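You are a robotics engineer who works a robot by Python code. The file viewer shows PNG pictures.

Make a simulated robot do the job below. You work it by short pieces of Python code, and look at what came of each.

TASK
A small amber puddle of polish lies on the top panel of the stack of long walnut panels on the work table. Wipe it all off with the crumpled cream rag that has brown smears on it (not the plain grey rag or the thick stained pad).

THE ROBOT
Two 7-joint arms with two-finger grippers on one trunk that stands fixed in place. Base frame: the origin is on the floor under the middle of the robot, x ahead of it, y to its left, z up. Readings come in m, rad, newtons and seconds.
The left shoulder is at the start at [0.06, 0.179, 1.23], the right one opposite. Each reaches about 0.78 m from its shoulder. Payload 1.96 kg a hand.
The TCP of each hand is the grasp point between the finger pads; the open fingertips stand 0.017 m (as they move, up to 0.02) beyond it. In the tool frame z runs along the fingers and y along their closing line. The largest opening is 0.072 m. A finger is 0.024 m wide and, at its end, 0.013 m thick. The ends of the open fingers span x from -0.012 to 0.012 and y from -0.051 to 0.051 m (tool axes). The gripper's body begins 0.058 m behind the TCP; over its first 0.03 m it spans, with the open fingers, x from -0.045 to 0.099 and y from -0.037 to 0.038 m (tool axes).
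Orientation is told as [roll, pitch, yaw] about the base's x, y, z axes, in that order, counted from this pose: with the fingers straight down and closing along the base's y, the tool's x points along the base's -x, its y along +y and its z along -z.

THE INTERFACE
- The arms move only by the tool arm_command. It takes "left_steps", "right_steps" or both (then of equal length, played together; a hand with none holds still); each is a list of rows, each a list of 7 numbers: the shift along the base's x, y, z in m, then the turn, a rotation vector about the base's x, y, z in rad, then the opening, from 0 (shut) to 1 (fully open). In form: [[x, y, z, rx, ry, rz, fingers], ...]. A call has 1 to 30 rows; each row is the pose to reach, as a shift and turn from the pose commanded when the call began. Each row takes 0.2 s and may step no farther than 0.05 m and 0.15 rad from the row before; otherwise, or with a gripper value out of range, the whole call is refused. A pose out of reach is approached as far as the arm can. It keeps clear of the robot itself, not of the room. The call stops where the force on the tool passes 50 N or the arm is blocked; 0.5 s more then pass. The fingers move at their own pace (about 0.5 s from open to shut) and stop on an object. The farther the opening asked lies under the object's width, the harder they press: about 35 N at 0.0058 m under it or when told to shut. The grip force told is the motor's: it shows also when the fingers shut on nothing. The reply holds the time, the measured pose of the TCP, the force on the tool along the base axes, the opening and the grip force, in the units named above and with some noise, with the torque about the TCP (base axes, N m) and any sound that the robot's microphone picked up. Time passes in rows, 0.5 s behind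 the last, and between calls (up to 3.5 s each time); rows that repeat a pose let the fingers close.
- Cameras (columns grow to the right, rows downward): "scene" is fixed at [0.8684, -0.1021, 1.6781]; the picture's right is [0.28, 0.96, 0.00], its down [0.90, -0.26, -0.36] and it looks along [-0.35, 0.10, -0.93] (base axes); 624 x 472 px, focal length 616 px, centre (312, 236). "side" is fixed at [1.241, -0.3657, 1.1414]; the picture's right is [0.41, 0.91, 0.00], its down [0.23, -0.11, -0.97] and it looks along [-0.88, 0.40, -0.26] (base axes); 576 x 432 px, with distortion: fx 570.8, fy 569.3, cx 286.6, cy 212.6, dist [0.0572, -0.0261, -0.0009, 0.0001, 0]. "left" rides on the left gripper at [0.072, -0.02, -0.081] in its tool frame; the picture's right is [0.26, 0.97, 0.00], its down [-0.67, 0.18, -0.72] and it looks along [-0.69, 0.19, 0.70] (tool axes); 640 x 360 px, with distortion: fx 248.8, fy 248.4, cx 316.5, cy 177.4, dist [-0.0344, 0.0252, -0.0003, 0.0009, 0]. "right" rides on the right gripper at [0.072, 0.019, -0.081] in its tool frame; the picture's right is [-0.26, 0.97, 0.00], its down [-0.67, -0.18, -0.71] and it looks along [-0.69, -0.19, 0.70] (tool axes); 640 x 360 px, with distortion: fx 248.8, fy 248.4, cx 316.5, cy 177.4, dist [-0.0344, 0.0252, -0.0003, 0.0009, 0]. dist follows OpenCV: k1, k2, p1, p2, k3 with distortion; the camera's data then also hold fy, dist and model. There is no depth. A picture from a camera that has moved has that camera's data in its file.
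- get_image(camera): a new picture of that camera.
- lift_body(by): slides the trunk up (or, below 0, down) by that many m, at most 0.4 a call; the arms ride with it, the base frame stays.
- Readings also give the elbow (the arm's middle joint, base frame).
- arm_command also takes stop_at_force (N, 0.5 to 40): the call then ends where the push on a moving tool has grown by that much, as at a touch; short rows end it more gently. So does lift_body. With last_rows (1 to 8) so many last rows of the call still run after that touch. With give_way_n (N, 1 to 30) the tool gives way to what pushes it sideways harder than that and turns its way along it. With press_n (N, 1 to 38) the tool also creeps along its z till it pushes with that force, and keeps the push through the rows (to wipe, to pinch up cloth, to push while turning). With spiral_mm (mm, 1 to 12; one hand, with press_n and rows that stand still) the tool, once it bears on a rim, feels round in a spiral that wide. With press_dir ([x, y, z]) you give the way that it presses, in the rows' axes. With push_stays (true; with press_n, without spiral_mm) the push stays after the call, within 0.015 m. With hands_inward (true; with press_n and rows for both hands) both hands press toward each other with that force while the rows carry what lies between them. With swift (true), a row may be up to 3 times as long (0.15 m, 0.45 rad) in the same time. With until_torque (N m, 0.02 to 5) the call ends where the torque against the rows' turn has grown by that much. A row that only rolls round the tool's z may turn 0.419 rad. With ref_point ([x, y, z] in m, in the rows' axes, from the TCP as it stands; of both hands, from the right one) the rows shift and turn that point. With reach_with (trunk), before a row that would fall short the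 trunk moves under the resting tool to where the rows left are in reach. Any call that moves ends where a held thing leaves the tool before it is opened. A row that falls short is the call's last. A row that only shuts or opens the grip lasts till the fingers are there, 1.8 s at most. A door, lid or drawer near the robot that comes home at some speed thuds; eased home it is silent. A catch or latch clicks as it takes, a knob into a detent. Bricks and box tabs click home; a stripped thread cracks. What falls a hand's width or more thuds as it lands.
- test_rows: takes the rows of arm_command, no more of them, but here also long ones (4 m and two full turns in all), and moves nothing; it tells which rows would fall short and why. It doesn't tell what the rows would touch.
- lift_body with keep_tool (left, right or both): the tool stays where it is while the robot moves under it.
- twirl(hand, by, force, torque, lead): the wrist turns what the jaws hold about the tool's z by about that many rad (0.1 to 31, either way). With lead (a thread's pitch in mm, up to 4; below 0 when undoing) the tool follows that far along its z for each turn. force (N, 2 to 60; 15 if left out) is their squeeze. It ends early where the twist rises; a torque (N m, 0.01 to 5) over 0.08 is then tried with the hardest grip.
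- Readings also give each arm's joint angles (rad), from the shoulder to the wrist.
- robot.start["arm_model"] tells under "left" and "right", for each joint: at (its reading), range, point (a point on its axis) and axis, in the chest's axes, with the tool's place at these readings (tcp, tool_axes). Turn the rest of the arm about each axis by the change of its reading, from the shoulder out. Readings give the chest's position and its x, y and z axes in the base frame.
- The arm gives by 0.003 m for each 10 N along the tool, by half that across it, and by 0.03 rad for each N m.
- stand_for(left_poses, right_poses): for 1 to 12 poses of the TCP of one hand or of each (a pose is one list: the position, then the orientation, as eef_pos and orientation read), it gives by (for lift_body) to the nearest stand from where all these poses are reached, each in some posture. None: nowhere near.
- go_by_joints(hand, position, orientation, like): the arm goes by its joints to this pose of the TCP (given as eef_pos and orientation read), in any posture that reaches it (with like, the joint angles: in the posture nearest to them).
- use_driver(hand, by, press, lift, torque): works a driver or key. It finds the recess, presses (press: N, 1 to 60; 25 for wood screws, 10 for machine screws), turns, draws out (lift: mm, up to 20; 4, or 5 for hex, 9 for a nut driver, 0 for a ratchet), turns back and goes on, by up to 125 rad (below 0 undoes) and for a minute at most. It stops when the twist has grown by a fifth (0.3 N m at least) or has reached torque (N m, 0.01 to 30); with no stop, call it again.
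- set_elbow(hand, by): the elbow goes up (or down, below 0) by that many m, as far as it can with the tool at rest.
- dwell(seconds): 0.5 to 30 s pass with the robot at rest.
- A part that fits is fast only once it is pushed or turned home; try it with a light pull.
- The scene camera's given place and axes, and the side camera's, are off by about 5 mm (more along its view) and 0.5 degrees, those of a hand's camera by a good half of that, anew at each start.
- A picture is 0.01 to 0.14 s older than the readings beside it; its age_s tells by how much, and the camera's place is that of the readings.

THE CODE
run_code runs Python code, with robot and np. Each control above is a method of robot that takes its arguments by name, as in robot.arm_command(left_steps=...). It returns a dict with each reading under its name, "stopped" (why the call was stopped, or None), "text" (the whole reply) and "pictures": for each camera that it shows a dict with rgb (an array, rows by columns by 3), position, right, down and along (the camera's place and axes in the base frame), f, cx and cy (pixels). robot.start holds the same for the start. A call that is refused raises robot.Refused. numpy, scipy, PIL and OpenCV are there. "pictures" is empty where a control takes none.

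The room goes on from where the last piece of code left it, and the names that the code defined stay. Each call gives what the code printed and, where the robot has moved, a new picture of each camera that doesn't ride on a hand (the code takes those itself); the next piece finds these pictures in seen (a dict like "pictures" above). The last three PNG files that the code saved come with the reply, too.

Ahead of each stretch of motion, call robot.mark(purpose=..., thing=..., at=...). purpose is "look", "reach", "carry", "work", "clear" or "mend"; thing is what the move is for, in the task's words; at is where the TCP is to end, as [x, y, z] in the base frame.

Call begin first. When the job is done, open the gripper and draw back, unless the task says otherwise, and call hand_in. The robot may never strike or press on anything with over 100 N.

Request:
begin()

```text
The code runs in /workdir/runs/start0.
t: 0.0
left_eef_pos: [0.4453, 0.1916, 1.0601]
left_orientation: [0.0, 0.002, -0.001]
left_wrist_force: [-0.6, 0.1, 0.3]
left_torque: [-0.03, 0.0, 0.02]
left_width: 0.0719
left_grasp_force: 0.3
left_joint angles: [0.028, 0.447, -0.007, 1.958, 0.005, 0.735, -0.038]
left_elbow: [0.2056, 0.1798, 1.4586]
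right_eef_pos: [0.4985, -0.2305, 1.1061]
right_orientation: [-0.002, 0.001, 0.001]
right_wrist_force: [0.2, 0.0, -0.2]
right_torque: [0.01, -0.01, 0.02]
right_width: 0.0719
right_grasp_force: 0.0
right_joint angles: [0.077, 0.515, -0.051, 1.672, 0.028, 0.953, -0.138]
right_elbow: [0.219, -0.1899, 1.4484]
trunk travel left (down, up): [-0.775, 0.215]
chest position: [0.0012, 0.0002, 1.2297]
chest axes: [[1.0, -0.0002, -0.0021], [0.0002, 1.0, 0.0001], [0.0021, -0.0001, 1.0]]
at 0 s; pictures: scene, side
```

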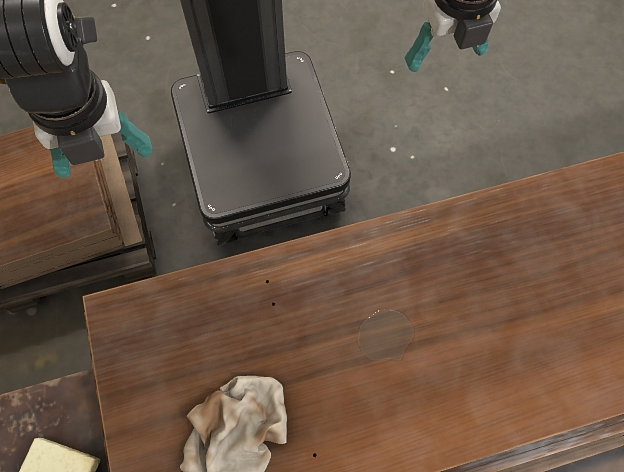

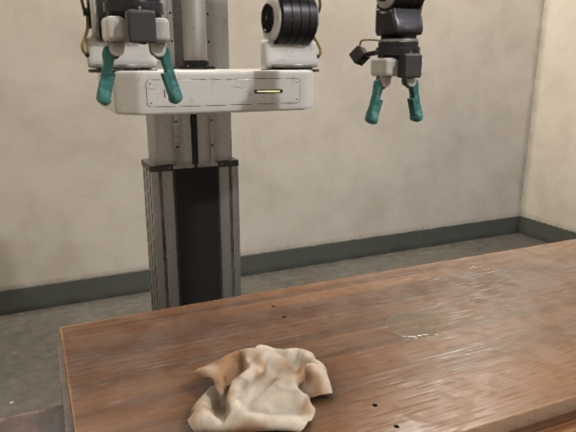

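```python
from PIL import Image
import cv2
print(robot.start.keys())
P={}
for c in ['scene','side','left','right']:
    r=robot.get_image(camera=c)
    P[c]=r['pictures'][c]
    print(c,{k:v for k,v in P[c].items() if k!='rgb'})
def up(img,box,s,name):
    im=Image.fromarray(img).crop(box); im=im.resize((int(im.width*s),int(im.height*s)),Image.BICUBIC); im.save(name)
up(P['scene']['rgb'],(140,260,460,472),4,'a.png')
up(P['side']['rgb'],(160,280,480,432),4,'b.png')
Image.fromarray(np.vstack([P['left']['rgb'],P['right']['rgb']])).resize((1280,1440),Image.BICUBIC).save('c.png')
print(robot.start['arm_model'])
```

```text
dict_keys(['stopped', 'text', 't', 'left_eef_pos', 'left_orientation', 'left_wrist_force', 'left_torque', 'left_width', 'left_grasp_force', 'left_joint angles', 'left_elbow', 'right_eef_pos', 'right_orientation', 'right_wrist_force', 'right_torque', 'right_width', 'right_grasp_force', 'right_joint angles', 'right_elbow', 'trunk travel left (down, up)', 'chest position', 'chest axes', 'pictures', 'arm_model'])
scene {'position': array([ 0.8684, -0.1021,  1.6781]), 'right': array([0.2762, 0.9611, 0.    ]), 'down': array([ 0.8961, -0.2575, -0.3616]), 'along': array([-0.3475,  0.0999, -0.9323]), 'f': 615.6, 'cx': 312.0, 'cy': 236.0, 'age_s': 0.086}
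side {'position': array([ 1.241 , -0.3657,  1.1414]), 'right': array([0.4145, 0.9101, 0.    ]), 'down': array([ 0.2329, -0.1061, -0.9667]), 'along': array([-0.8797,  0.4007, -0.256 ]), 'f': 570.8, 'cx': 286.6, 'cy': 212.6, 'fy': 569.3, 'dist': array([ 0.0572, -0.0261, -0.0009,  0.0001,  0.    ]), 'model': 'radial', 'age_s': 0.085}
left {'position': array([0.3734, 0.1727, 1.1407]), 'right': array([-2.612e-01,  9.653e-01,  5.000e-04]), 'down': array([0.6752, 0.1824, 0.7148]), 'along': array([ 0.6898,  0.187 , -0.6994]), 'f': 248.8, 'cx': 316.5, 'cy': 177.4, 'fy': 248.4, 'dist': array([-0.0344,  0.0252, -0.0003,  0.0009,  0.    ]), 'model': 'radial', 'age_s': 0.033}
right {'position': array([ 0.4251, -0.2099,  1.1873]), 'right': array([ 0.2625,  0.9649, -0.002 ]), 'down': array([ 0.6749, -0.1821,  0.7151]), 'along': array([ 0.6896, -0.1891, -0.6991]), 'f': 248.8, 'cx': 316.5, 'cy': 177.4, 'fy': 248.4, 'dist': array([-0.0344,  0.0252, -0.0003,  0.0009,  0.    ]), 'model': 'radial', 'age_s': 0.022}
{'left': {'at': [0.0281, 0.44715, -0.00768, 1.95826, 0.00489, 0.73513, -0.03892], 'range': [[-2.25147, 2.25147], [-0.31416, 2.70526], [-2.56563, 2.56563], [0.03491, 2.56563], [-2.86234, 2.86234], [-2.00713, 0.95993], [-3.00197, 3.00197]], 'point': [[0.0576, 0.1787, -0.0995], [0.0574, 0.1787, 0.0005], [0.0923, 0.1797, 0.0736], [0.2048, 0.1831, 0.2292], [0.2977, 0.1865, 0.1784], [0.4409, 0.192, 0.021], [0.4411, 0.192, -0.049]], 'axis': [[-0.0021, 0.0001, 1.0], [-0.0281, 0.9996, -0.0002], [-0.4304, -0.0122, -0.9026], [-0.035, 0.9994, 0.0031], [-0.6725, -0.0259, 0.7396], [-0.0386, 0.9993, -0.0002], [-0.0032, 0.0, 1.0]], 'slides': [False, False, False, False, False, False, False], 'tcp': [0.4415, 0.192, -0.167], 'tool_axes': [[-1.0, 0.0003, -0.0032], [0.0003, 1.0, 0.0], [0.0032, 0.0, -1.0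]]}, 'right': {'at': [0.07697, 0.5147, -0.05044, 1.67255, 0.02862, 0.95365, -0.13736], 'range': [[-2.25147, 2.25147], [-0.31416, 2.70526], [-2.56563, 2.56563], [0.03491, 2.56563], [-2.86234, 2.86234], [-2.00713, 0.95993], [-3.00197, 3.00197]], 'point': [[0.0576, -0.1784, -0.0995], [0.0574, -0.1784, 0.0005], [0.097, -0.1815, 0.0711], [0.2193, -0.1927, 0.2188], [0.3202, -0.2057, 0.1894], [0.4926, -0.2297, 0.0668], [0.4929, -0.2298, -0.0032]], 'axis': [[0.0021, -0.0001, -1.0], [0.0768, 0.997, 0.0001], [0.489, -0.0377, 0.8715], [0.1206, 0.9924, -0.0247], [0.8098, -0.1127, -0.5758], [0.137, 0.9906, -0.0013], [0.0034, -0.0018, -1.0]], 'slides': [False, False, False, False, False, False, False], 'tcp': [0.4933, -0.23, -0.1212], 'tool_axes': [[-1.0, 0.0, -0.0034], [0.0, 1.0, -0.0018], [0.0034, -0.0018, -1.0]]}}
at 0 s; pictures: a.png, b.png, c.png
```

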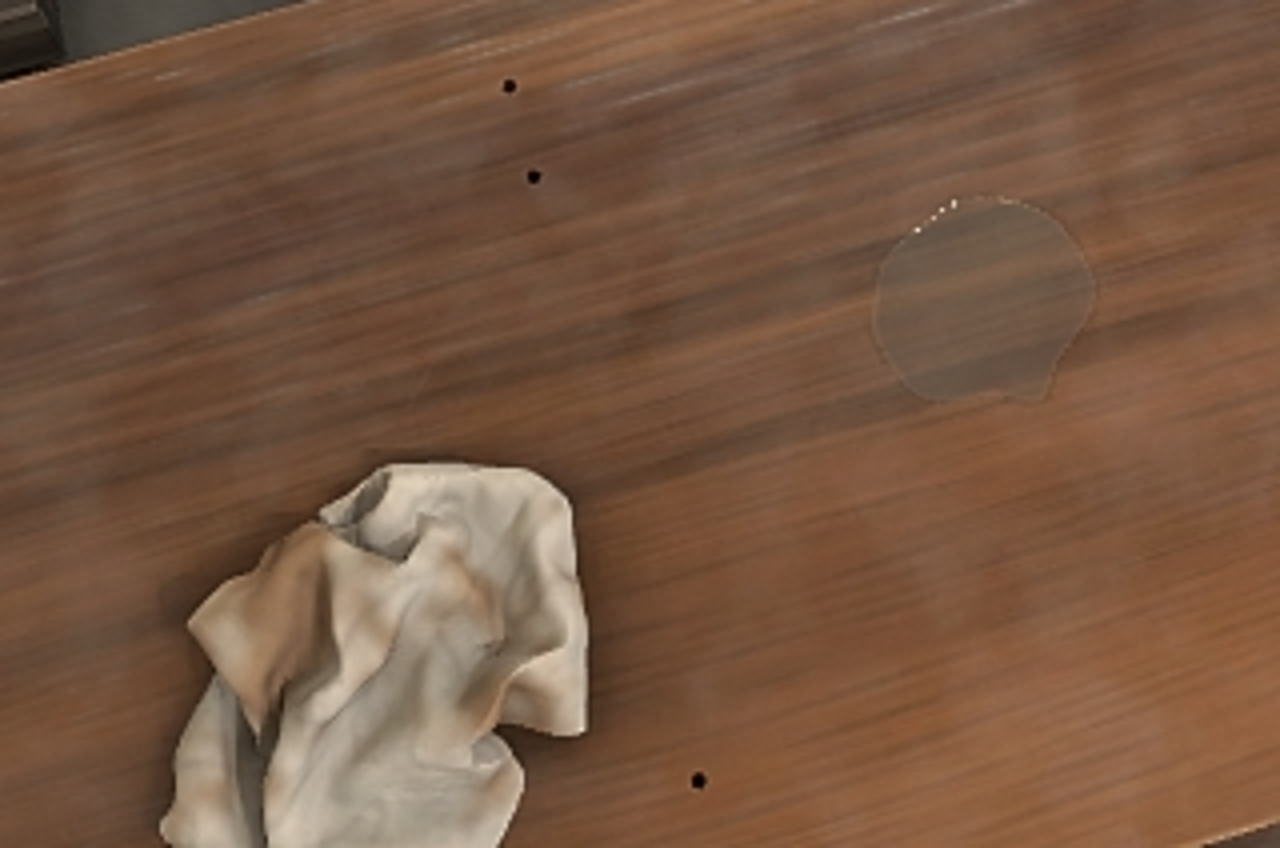

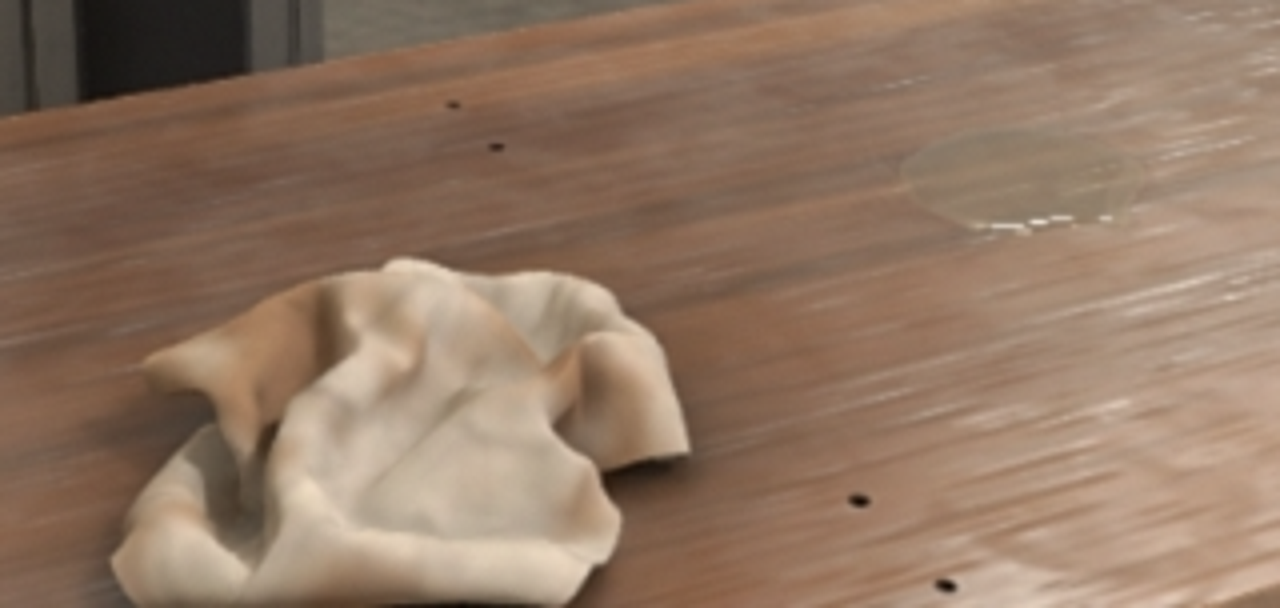

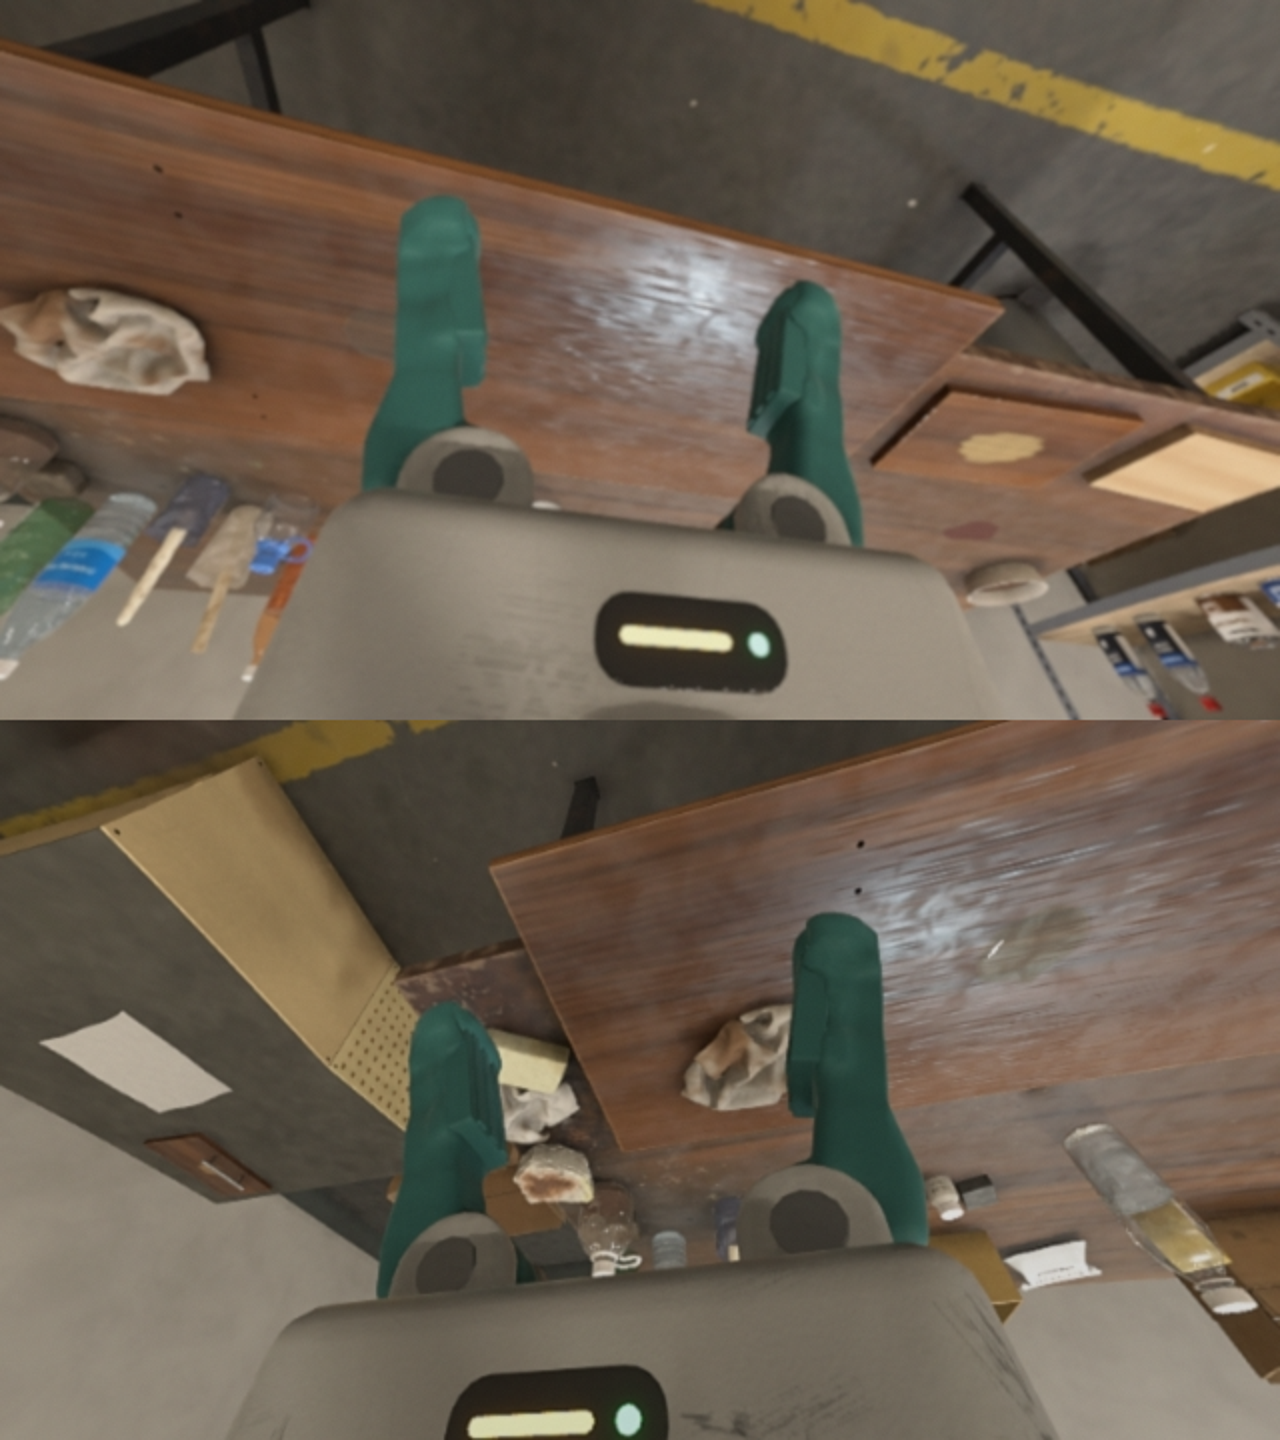

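```python
def ray(p,u,v):
    K=np.array([[p['f'],0,p['cx']],[0,p.get('fy',p['f']),p['cy']],[0,0,1.]])
    d=np.array(p.get('dist',np.zeros(5)),float)
    x,y=cv2.undistortPoints(np.array([[[u,v]]],float),K,d)[0,0]
    r=x*np.array(p['right'])+y*np.array(p['down'])+np.array(p['along'])
    return np.array(p['position']),r/np.linalg.norm(r)
def tri(obs):
    A=np.zeros((3,3));b=np.zeros(3);R=[ray(*o) for o in obs]
    for o,d in R:
        M=np.eye(3)-np.outer(d,d);A+=M;b+=M@o
    X=np.linalg.solve(A,b)
    return X.round(4),[round(float(np.linalg.norm(np.cross(X-o,d))),4) for o,d in R]
def onz(p,u,v,z):
    o,d=ray(p,u,v);return o+d*(z-o[2])/d[2]
def proj(p,X):
    X=np.atleast_2d(X)-p['position']
    c=np.stack([X@p['right'],X@p['down'],X@p['along']],1)
    K=np.array([[p['f'],0,p['cx']],[0,p.get('fy',p['f']),p['cy']],[0,0,1.]])
    return cv2.projectPoints(c,np.zeros(3),np.zeros(3),K,np.array(p.get('dist',np.zeros(5)),float))[0][:,0]
S,D,L,R=P['scene'],P['side'],P['left'],P['right']
print(tri([(S,267.5,281.5),(D,273.2,306),(R,430.5,62),(L,79,84.5)]))
print(tri([(S,273.5,304.2),(D,284.1,316.8),(R,429,85.5),(L,89,107.5)]))
print(tri([(S,314.6,455.2),(D,374.8,405.1),(L,127,198)]))
print('corner',tri([(S,83.5,296),(D,60,328),(R,245,73)]))
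print('puddle',tri([(S,386,335),(D,415.5,324.5),(R,517,113)]))
print('rag pts')
print(tri([(S,140+585/4,260+735/4),(D,160+688/4,280+452/4)]))
print(tri([(S,140+190/4,260+625/4),(D,160+142/4,280+365/4)]))
print(tri([(S,140+260/4,260+735/4),(D,160+248/4,280+470/4)]))
print(tri([(S,140+425/4,260+520/4),(D,160+405/4,280+262/4)]))
print(tri([(S,140+322/4,260+525/4),(D,160+320/4,280+280/4)]))
```

```text
(array([ 0.598 , -0.0915,  0.8263]), [0.0028, 0.0019, 0.001, 0.0015])
(array([ 0.6333, -0.0919,  0.8262]), [0.0025, 0.0016, 0.0008, 0.0019])
(array([ 0.8436, -0.0936,  0.8264]), [0.0032, 0.0018, 0.003])
corner (array([ 0.5457, -0.3511,  0.8253]), [0.0028, 0.0016, 0.0021])
puddle (array([0.7199, 0.048 , 0.8277]), [0.0024, 0.002, 0.0026])
rag pts
(array([ 0.8222, -0.1255,  0.8368]), [0.002, 0.002])
(array([ 0.7555, -0.239 ,  0.8518]), [0.0018, 0.0018])
(array([ 0.794 , -0.2256,  0.8423]), [0.0014, 0.0014])
(array([ 0.7429, -0.1614,  0.8553]), [0.0058, 0.0058])
(array([ 0.7376, -0.1889,  0.8545]), [0.0, 0.0])
at 0 s; pictures: none, as the robot has not moved
```

```python
Z=0.826
def ortho(p,z,x0=0.55,x1=0.95,y0=-0.35,y1=0.2,res=0.0005,grid=True):
    xs=np.arange(x0,x1,res);ys=np.arange(y0,y1,res)
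    Y,X=np.meshgrid(ys,xs)
    pts=np.stack([X.ravel(),Y.ravel(),np.full(X.size,z)],1)-p['position']
    c=np.stack([pts@p['right'],pts@p['down'],pts@p['along']],1)
    x=c[:,0]/c[:,2];y=c[:,1]/c[:,2];r2=x*x+y*y
    k1,k2,p1,p2,k3=p.get('dist',np.zeros(5))
    k=1+k1*r2+k2*r2*r2
    u=(x*k+2*p1*x*y+p2*(r2+2*x*x))*p['f']+p['cx'];v=(y*k+p1*(r2+2*y*y)+2*p2*x*y)*p.get('fy',p['f'])+p['cy']
    u[c[:,2]<=0]=-10
    im=cv2.remap(p['rgb'],(u.reshape(X.shape)-.5).astype(np.float32),(v.reshape(X.shape)-.5).astype(np.float32),cv2.INTER_CUBIC)
    if grid:
        for gx in np.arange(np.ceil(x0/0.05)*0.05,x1,0.05):
            for gy in np.arange(np.ceil(y0/0.05)*0.05,y1,0.05):
                cv2.drawMarker(im,(int((gy-y0)/res),int((gx-x0)/res)),(0,255,255),cv2.MARKER_CROSS,7)
            cv2.putText(im,'%.2f'%gx,(2,int((gx-x0)/res)),0,0.45,(0,255,255))
        for gy in np.arange(np.ceil(y0/0.05)*0.05,y1,0.05):
            cv2.putText(im,'%.2f'%gy,(int((gy-y0)/res),12),0,0.45,(0,255,255))
    return im
Image.fromarray(ortho(S,Z)).save('a.png')
Image.fromarray(np.hstack([ortho(p,Z+0.015,0.68,0.95,-0.3,-0.08) for p in (S,D,L,R)])).save('b.png')
for pose in ([0.79,-0.18,0.845,0,0,0],[0.72,0.12,0.85,0,0,0],[0.79,-0.18,0.845,0,-0.3,0],[0.72,0.12,0.85,0,-0.3,0]):
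    print(pose, robot.stand_for(right_poses=[pose])['text'])
print(robot.stand_for(right_poses=[[0.79,-0.18,0.845,0,0,0],[0.79,-0.18,0.98,0,0,0],[0.75,0.12,0.85,0,0,0],[0.68,0.12,0.85,0,0,0]]))
```

```text
[0.79, -0.18, 0.845, 0, 0, 0] by: None
[0.72, 0.12, 0.85, 0, 0, 0] by: None
[0.79, -0.18, 0.845, 0, -0.3, 0] by: None
[0.72, 0.12, 0.85, 0, -0.3, 0] by: None
{'stopped': None, 'text': 'by: None', 'by': None, 'pictures': {}}
at 0 s; pictures: scene, side, a.png, b.png
```

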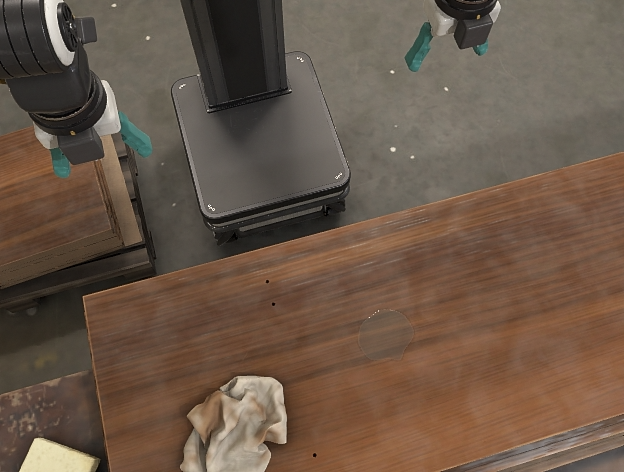

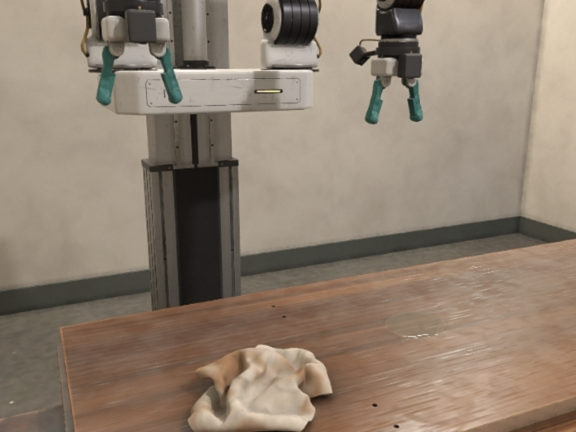

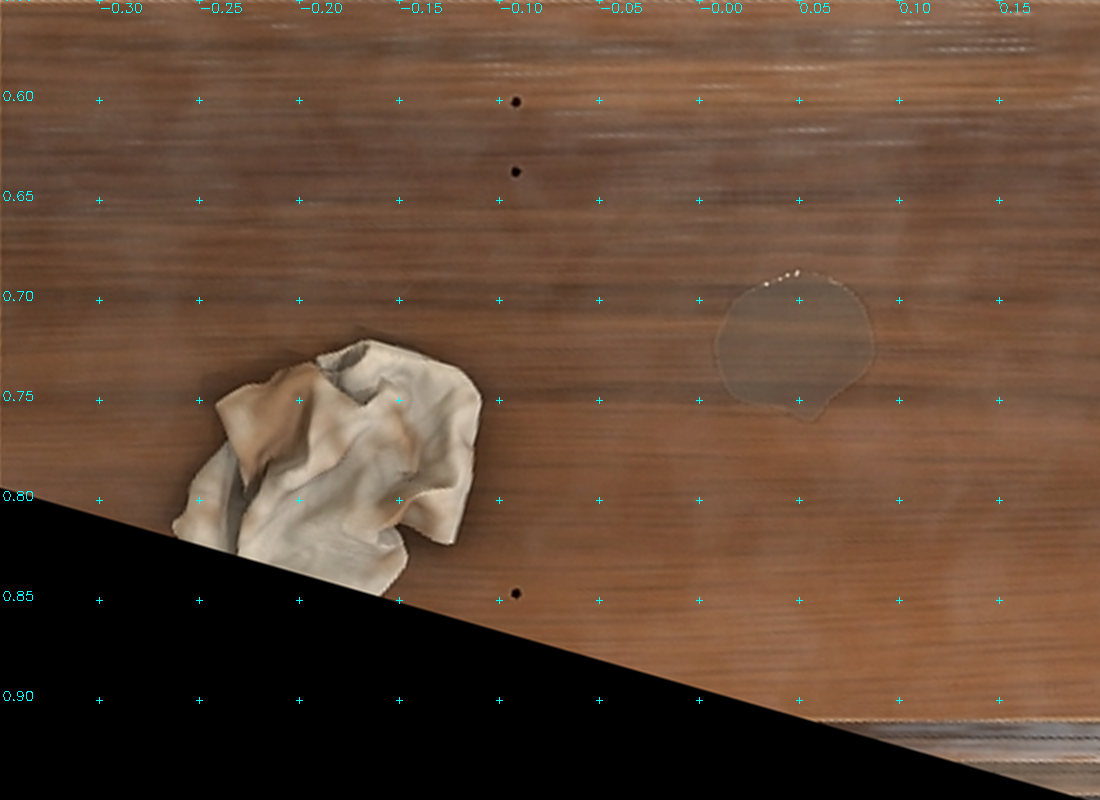

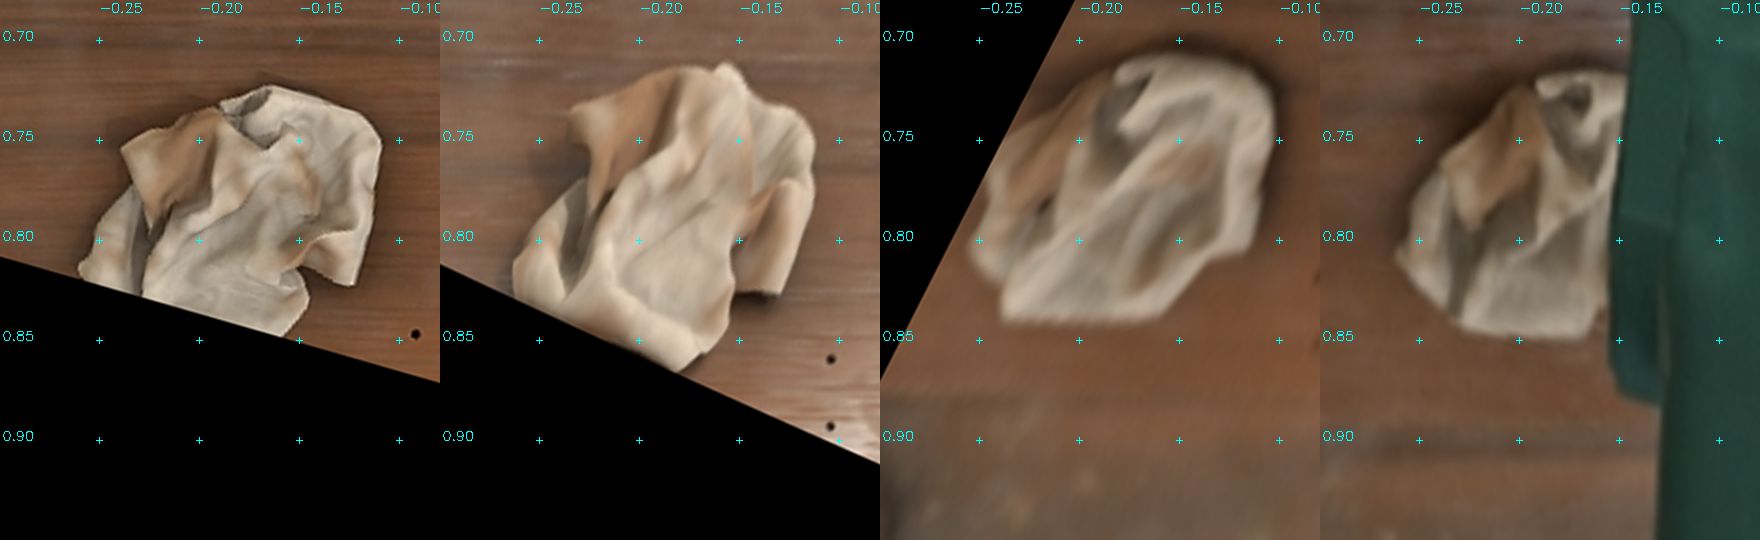

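```python
from scipy.spatial.transform import Rotation as Rot
from scipy.optimize import least_squares
R0=np.diag([-1.,1,-1])
AM=robot.start['arm_model']['right']
def fk(q,chest):
    T=np.eye(4);pts=[]
    for i in range(7):
        a=np.array(AM['axis'][i]);a/=np.linalg.norm(a);p=np.array(AM['point'][i])
        pts.append(T[:3,:3]@p+T[:3,3]+chest)
        Rr=Rot.from_rotvec(a*(q[i]-AM['at'][i])).as_matrix()
        M=np.eye(4);M[:3,:3]=Rr;M[:3,3]=p-Rr@p;T=T@M
    return T[:3,:3]@np.array(AM['tcp'])+T[:3,3]+chest,T[:3,:3]@np.array(AM['tool_axes']).T,pts
for q4 in (0.035,0.1,0.2,0.3,0.4,0.5,0.6,0.8):
    q=np.array(AM['at']);q[3]=q4;_,_,pts=fk(q,np.zeros(3));print(q4,np.linalg.norm(pts[5]-pts[1]))
for nm,pos,yaws in (('rag',[0.765,-0.18,0.848],(-12,12)),('pud',[0.72,0.05,0.85],(5,30)),('far',[0.745,0.08,0.85],(5,30))):
  for th in (40,45,50,55,60):
    print(nm,th,[robot.stand_for(right_poses=[pos+[0,np.radians(th),(np.radians(180+y)+np.pi)%(2*np.pi)-np.pi]])['by'] for y in yaws])
```

```text
0.035 0.5840766650907875
0.1 0.5856873857823122
0.2 0.5869636087458708
0.3 0.5867805169572211
0.4 0.5851385753556123
0.5 0.5820419538616441
0.6 0.5774985187791517
0.8 0.5641210510319528
rag 40 [None, None]
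rag 45 [None, None]
rag 50 [None, None]
rag 55 [-0.3, -0.3]
rag 60 [-0.3, -0.3]
pud 40 [None, None]
pud 45 [None, None]
pud 50 [None, None]
pud 55 [-0.2, -0.2]
pud 60 [-0.3, -0.3]
far 40 [None, None]
far 45 [None, None]
far 50 [None, None]
far 55 [None, None]
far 60 [None, None]
at 0 s; pictures: scene, side
```

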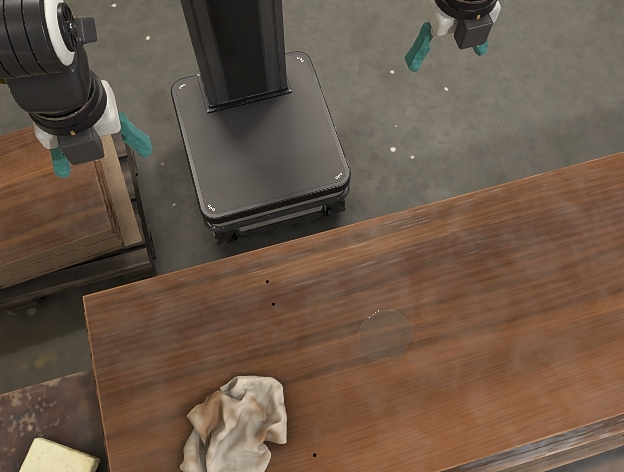

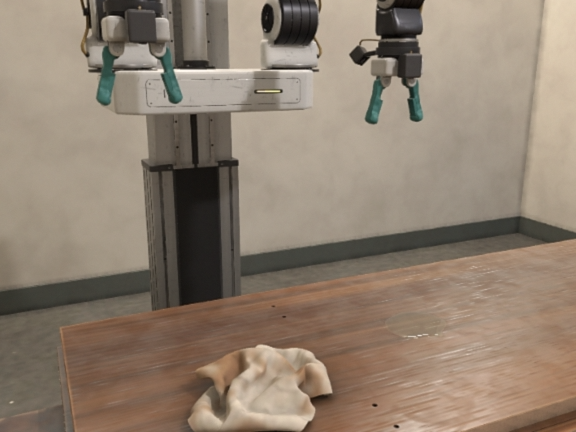

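```python
def Rt(th,psi,roll=180):
    return Rot.from_euler('z',psi,degrees=True)*Rot.from_euler('y',-th,degrees=True)*Rot.from_euler('z',roll,degrees=True)
p0=np.array(robot.start['right_eef_pos']);O0=Rot.from_euler('xyz',robot.start['right_orientation'])
def rows_from(p0,O0,poses):
    return [[*map(float,np.array(p)-p0),*map(float,(O*O0.inv()).as_rotvec()),float(g)] for p,O,g in poses]
dz=np.array([0,0,0.25])
for sgn in (1,-1):
  for psi in (-12,12):
    path=[]
    for s in np.linspace(0,1,9)[1:]:
        path.append((p0+(np.array([0.72,-0.18,0.90])+dz-p0)*s**1.5,Rt(50*s**1.5,psi*s,sgn*180*s),1))
    for x in (0.75,0.76,0.77,0.78,0.79):
        path.append((np.array([x,-0.18,0.848])+dz,Rt(50,psi),1))
    print(sgn,psi,robot.test_rows(right_steps=rows_from(p0,O0,path))['text'])
```

```text
1 -12 every row is in reach
1 12 right hand would fall short: row 8, 12, 13 (row 8: joint 6 at its end (1 is at the shoulder); short by 0.031 m and 4.433 rad; another posture of the arm reaches the last pose; with reach_with the robot looks for a place from which the rows are in reach)
-1 -12 right hand would fall short: row 8, 12, 13 (row 8: joint 6 at its end (1 is at the shoulder); short by 0.034 m and 4.398 rad; another posture of the arm reaches the last pose; with reach_with the robot looks for a place from which the rows are in reach)
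-1 12 every row is in reach
at 0 s; pictures: scene, side
```

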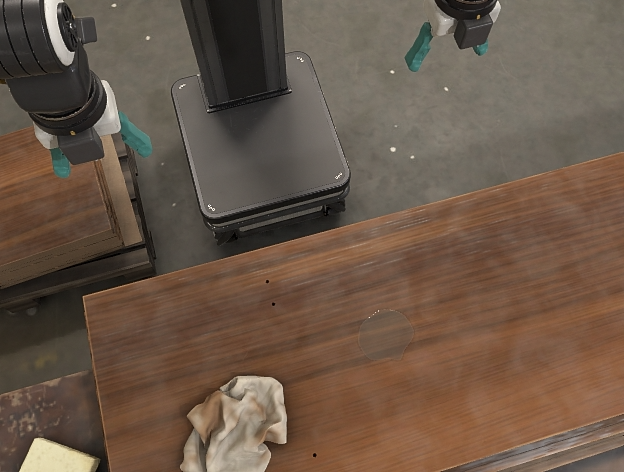

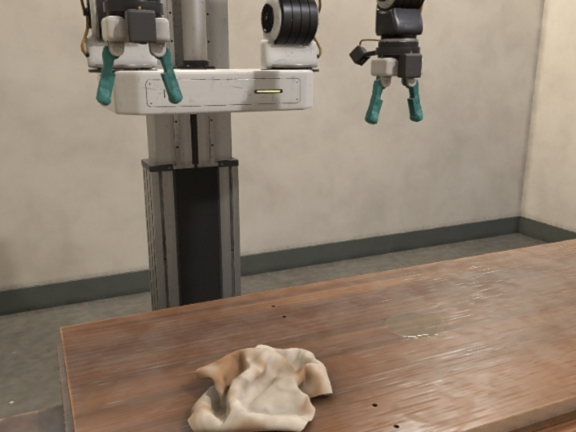

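```python
def ease(n,a=0.2):
    t=(np.arange(n)+0.5)/n
    v=np.minimum(1,np.minimum(t,1-t)/a)
    return np.cumsum(v)/v.sum()
TH=51
tgt=np.array([0.75,-0.178,1.14])
path=[(p0+(tgt-p0)*s,Rt(TH*s,-10*s,180*s),1) for s in ease(27,0.15)]
rows=rows_from(p0,O0,path)
print(np.max(np.linalg.norm(np.diff(np.array(rows)[:,3:6],axis=0),axis=1)))
t=robot.test_rows(right_steps=rows)['text'];print(t)
if t.startswith('every'):
    robot.mark(purpose='reach',thing='crumpled cream rag with brown smears',at=[0.75,-0.178,0.915])
    r=robot.arm_command(right_steps=rows);print(r['text'])
    if r['stopped'] is None and np.linalg.norm(np.array(r['right_eef_pos'])-tgt)<0.006:
        H1=robot.get_image(camera='right')['pictures']['right']
        r=robot.lift_body(by=-0.225);print(r['text'])
    H2=robot.get_image(camera='right')['pictures']['right']
    Image.fromarray(H2['rgb']).resize((1280,720),Image.BICUBIC).save('a.png')
```

```text
0.1493639458014053
every row is in reach
t: 6.3
left_eef_pos: [0.4455, 0.1919, 1.0603]
left_orientation: [0.0, 0.002, -0.001]
left_wrist_force: [-0.1, 0.0, 0.4]
left_torque: [0.02, -0.01, 0.01]
left_width: 0.0719
left_grasp_force: 0.0
left_joint angles: [0.028, 0.445, -0.007, 1.958, 0.005, 0.737, -0.04]
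left_elbow: [0.2056, 0.1798, 1.4586]
right_eef_pos: [0.7464, -0.1771, 1.1405]
right_orientation: [-0.008, 0.889, 2.961]
right_wrist_force: [-0.4, 0.4, 0.5]
right_torque: [-0.03, 0.0, -0.02]
right_width: 0.0719
right_grasp_force: 0.1
right_joint angles: [0.066, 0.97, 0.216, 1.03, -0.894, 0.374, -2.274]
right_elbow: [0.3037, -0.185, 1.354]
right joints allow a turn about the tool's z of: [6.283, -0.873]
trunk travel left (down, up): [-0.775, 0.215]
chest position: [0.0029, 0.0002, 1.2301]
chest axes: [[1.0, 0.0, -0.0026], [0.0, 1.0, 0.0], [0.0026, 0.0, 1.0]]
t: 9.7
left_eef_pos: [0.4457, 0.1923, 0.8363]
left_orientation: [0.0, 0.002, -0.001]
left_wrist_force: [-0.7, 0.5, 0.3]
left_torque: [-0.03, 0.01, -0.02]
left_width: 0.0719
left_grasp_force: 0.1
left_joint angles: [0.03, 0.445, -0.007, 1.958, 0.003, 0.738, -0.04]
left_elbow: [0.2033, 0.1824, 1.2348]
right_eef_pos: [0.7469, -0.1776, 0.9158]
right_orientation: [-0.008, 0.889, 2.961]
right_wrist_force: [-0.3, -1.3, -0.2]
right_torque: [0.02, 0.02, 0.0]
right_width: 0.0719
right_grasp_force: 0.0
right_joint angles: [0.061, 0.97, 0.211, 1.025, -0.88, 0.375, -2.285]
right_elbow: [0.3008, -0.1865, 1.13]
trunk travel left (down, up): [-0.55, 0.44]
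chest position: [0.0024, 0.0002, 1.005]
chest axes: [[1.0, 0.0, -0.0026], [0.0, 1.0, -0.0001], [0.0026, 0.0001, 1.0]]
at 10 s; pictures: scene, side, a.png
```

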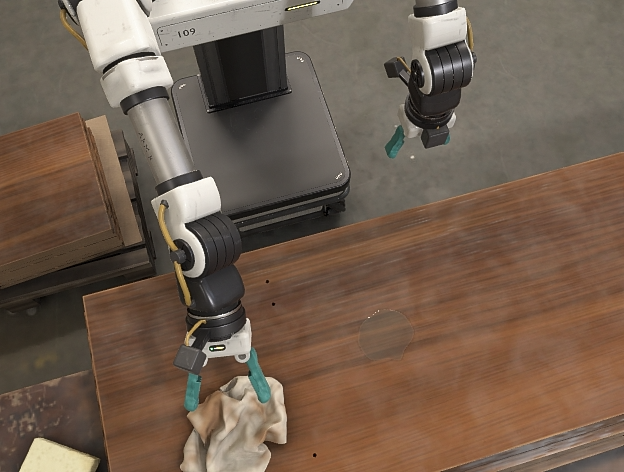

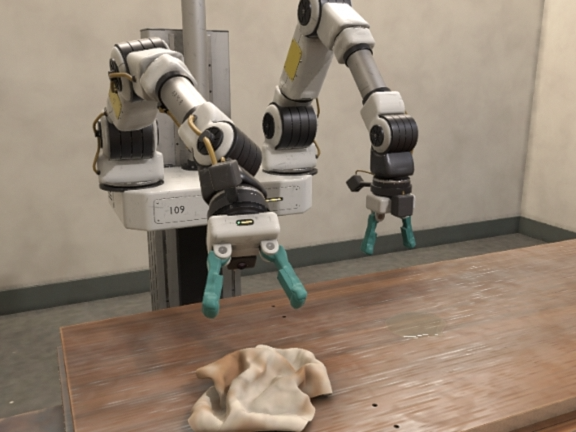

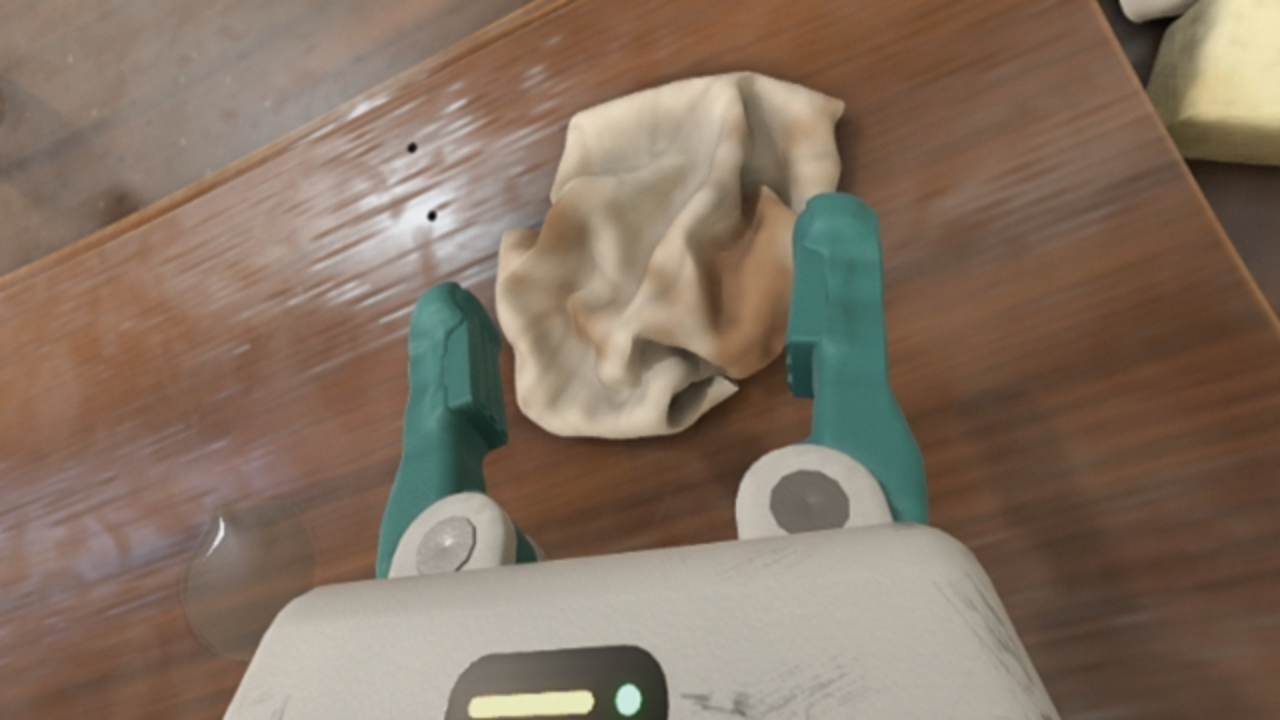

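```python
print(tri([(H2,216,108),(S,314.6,455.2),(D,374.8,405.1),(L,127,198)]))
print(onz(H2,216,108,Z),onz(H2,206,74,Z))
for a,b in (((738,387),(320,518)),((764,187),(260,735)),((504,232),(585,735)),((615,380),(425,520))):
    print(tri([(H2,a[0]/2,a[1]/2),(S,140+b[0]/4,260+b[1]/4)]))
print(tri([(H2,382,93.5),(D,160+248/4,280+470/4)]),tri([(H2,307,190),(D,160+405/4,280+262/4)]))
Image.fromarray(np.hstack([ortho(p,Z+0.022,0.68,0.9,-0.3,-0.08,0.0004) for p in (H1,H2,D)])).save('a.png')
Image.fromarray(H1['rgb']).resize((1280,720),Image.BICUBIC).save('b.png')
```

```text
(array([ 0.8444, -0.0938,  0.8271]), [0.0017, 0.0026, 0.0017, 0.0039])
[ 0.84711007 -0.09257756  0.826     ] [ 0.88296583 -0.09269636  0.826     ]
(array([ 0.7277, -0.194 ,  0.8081]), [0.0, 0.0])
(array([ 0.7939, -0.227 ,  0.8374]), [0.002, 0.002])
(array([ 0.8231, -0.1243,  0.8301]), [0.0004, 0.0004])
(array([ 0.7445, -0.1557,  0.8535]), [0.0009, 0.0009])
(array([ 0.7924, -0.2274,  0.8421]), [0.0008, 0.0008]) (array([ 0.7421, -0.1614,  0.8576]), [0.0057, 0.0057])
at 10 s; pictures: a.png, b.png
```

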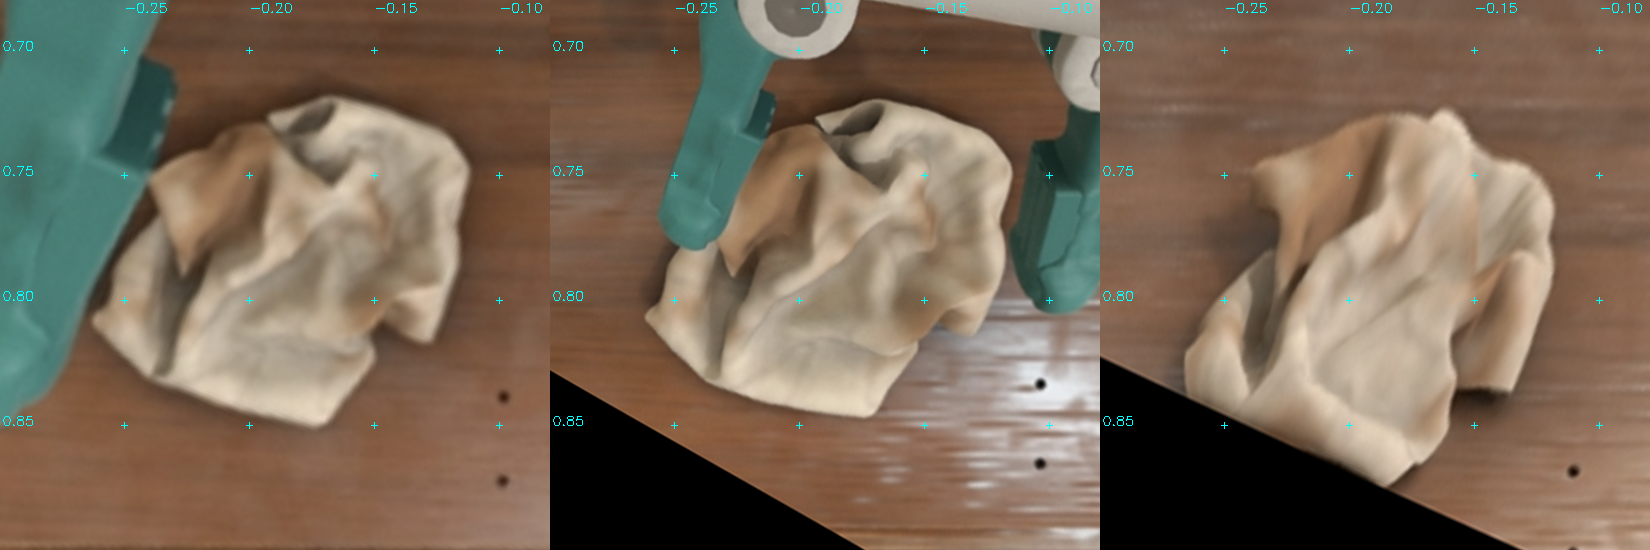

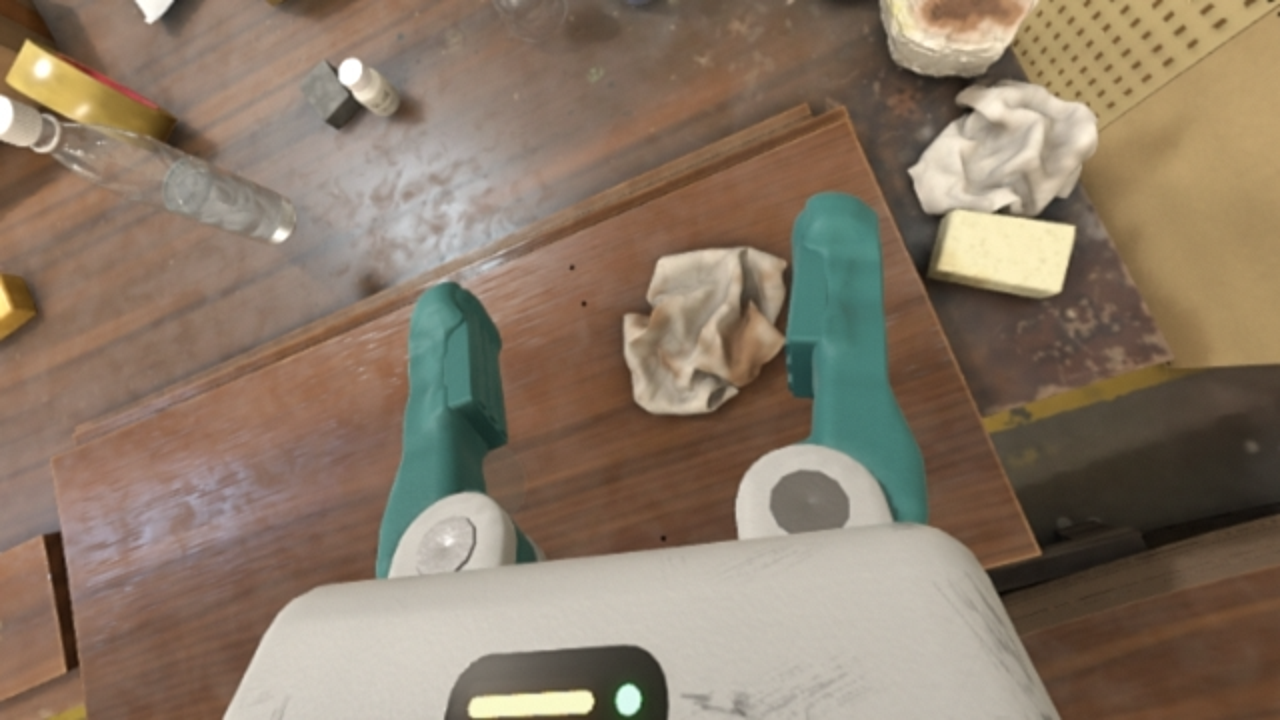

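```python
def cur(r): return np.array(r['right_eef_pos']),Rot.from_euler('xyz',r['right_orientation'])
def brief(r):
    print('\n'.join(l for l in r['text'].split('\n') if not l.startswith(('left_','chest axes','trunk travel'))));print('stopped:',r['stopped'])
def hand(name='a.png'):
    h=robot.get_image(camera='right')['pictures']['right']
    Image.fromarray(h['rgb']).resize((1280,720),Image.BICUBIC).save(name);return h
p,O=cur(r)
G=np.array([0.767,-0.180,0.846])
rows=[]
for s in np.linspace(0,1,15)[1:]:
    a=1-(1-min(1,s/0.7))**2
    d=G-p
    rows.append([d[0]*a,d[1]*a,d[2]*s,0,0,0,1])
t=robot.test_rows(right_steps=rows)['text'];print(t)
if t.startswith('every'):
    robot.mark(purpose='reach',thing='crumpled cream rag with brown smears',at=G.tolist())
    r=robot.arm_command(right_steps=rows,stop_at_force=5);brief(r)
    H3=hand()
    up(robot.get_image(camera='side')['pictures']['side']['rgb'],(160,230,480,432),4,'b.png')
```

```text
every row is in reach
t: 13.1
right_eef_pos: [0.7662, -0.1799, 0.848]
right_orientation: [-0.004, 0.891, 2.964]
right_wrist_force: [-1.2, 0.7, 0.9]
right_torque: [-0.09, 0.01, 0.0]
right_width: 0.0719
right_grasp_force: 0.0
right_joint angles: [0.033, 1.206, 0.178, 0.815, -0.895, 0.337, -2.274]
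right_elbow: [0.3222, -0.1811, 1.0709]
right joints allow a turn about the tool's z of: [6.283, -0.873]
chest position: [0.0023, 0.0002, 1.005]
stopped: None
at 13 s; pictures: scene, side, a.png, b.png
```

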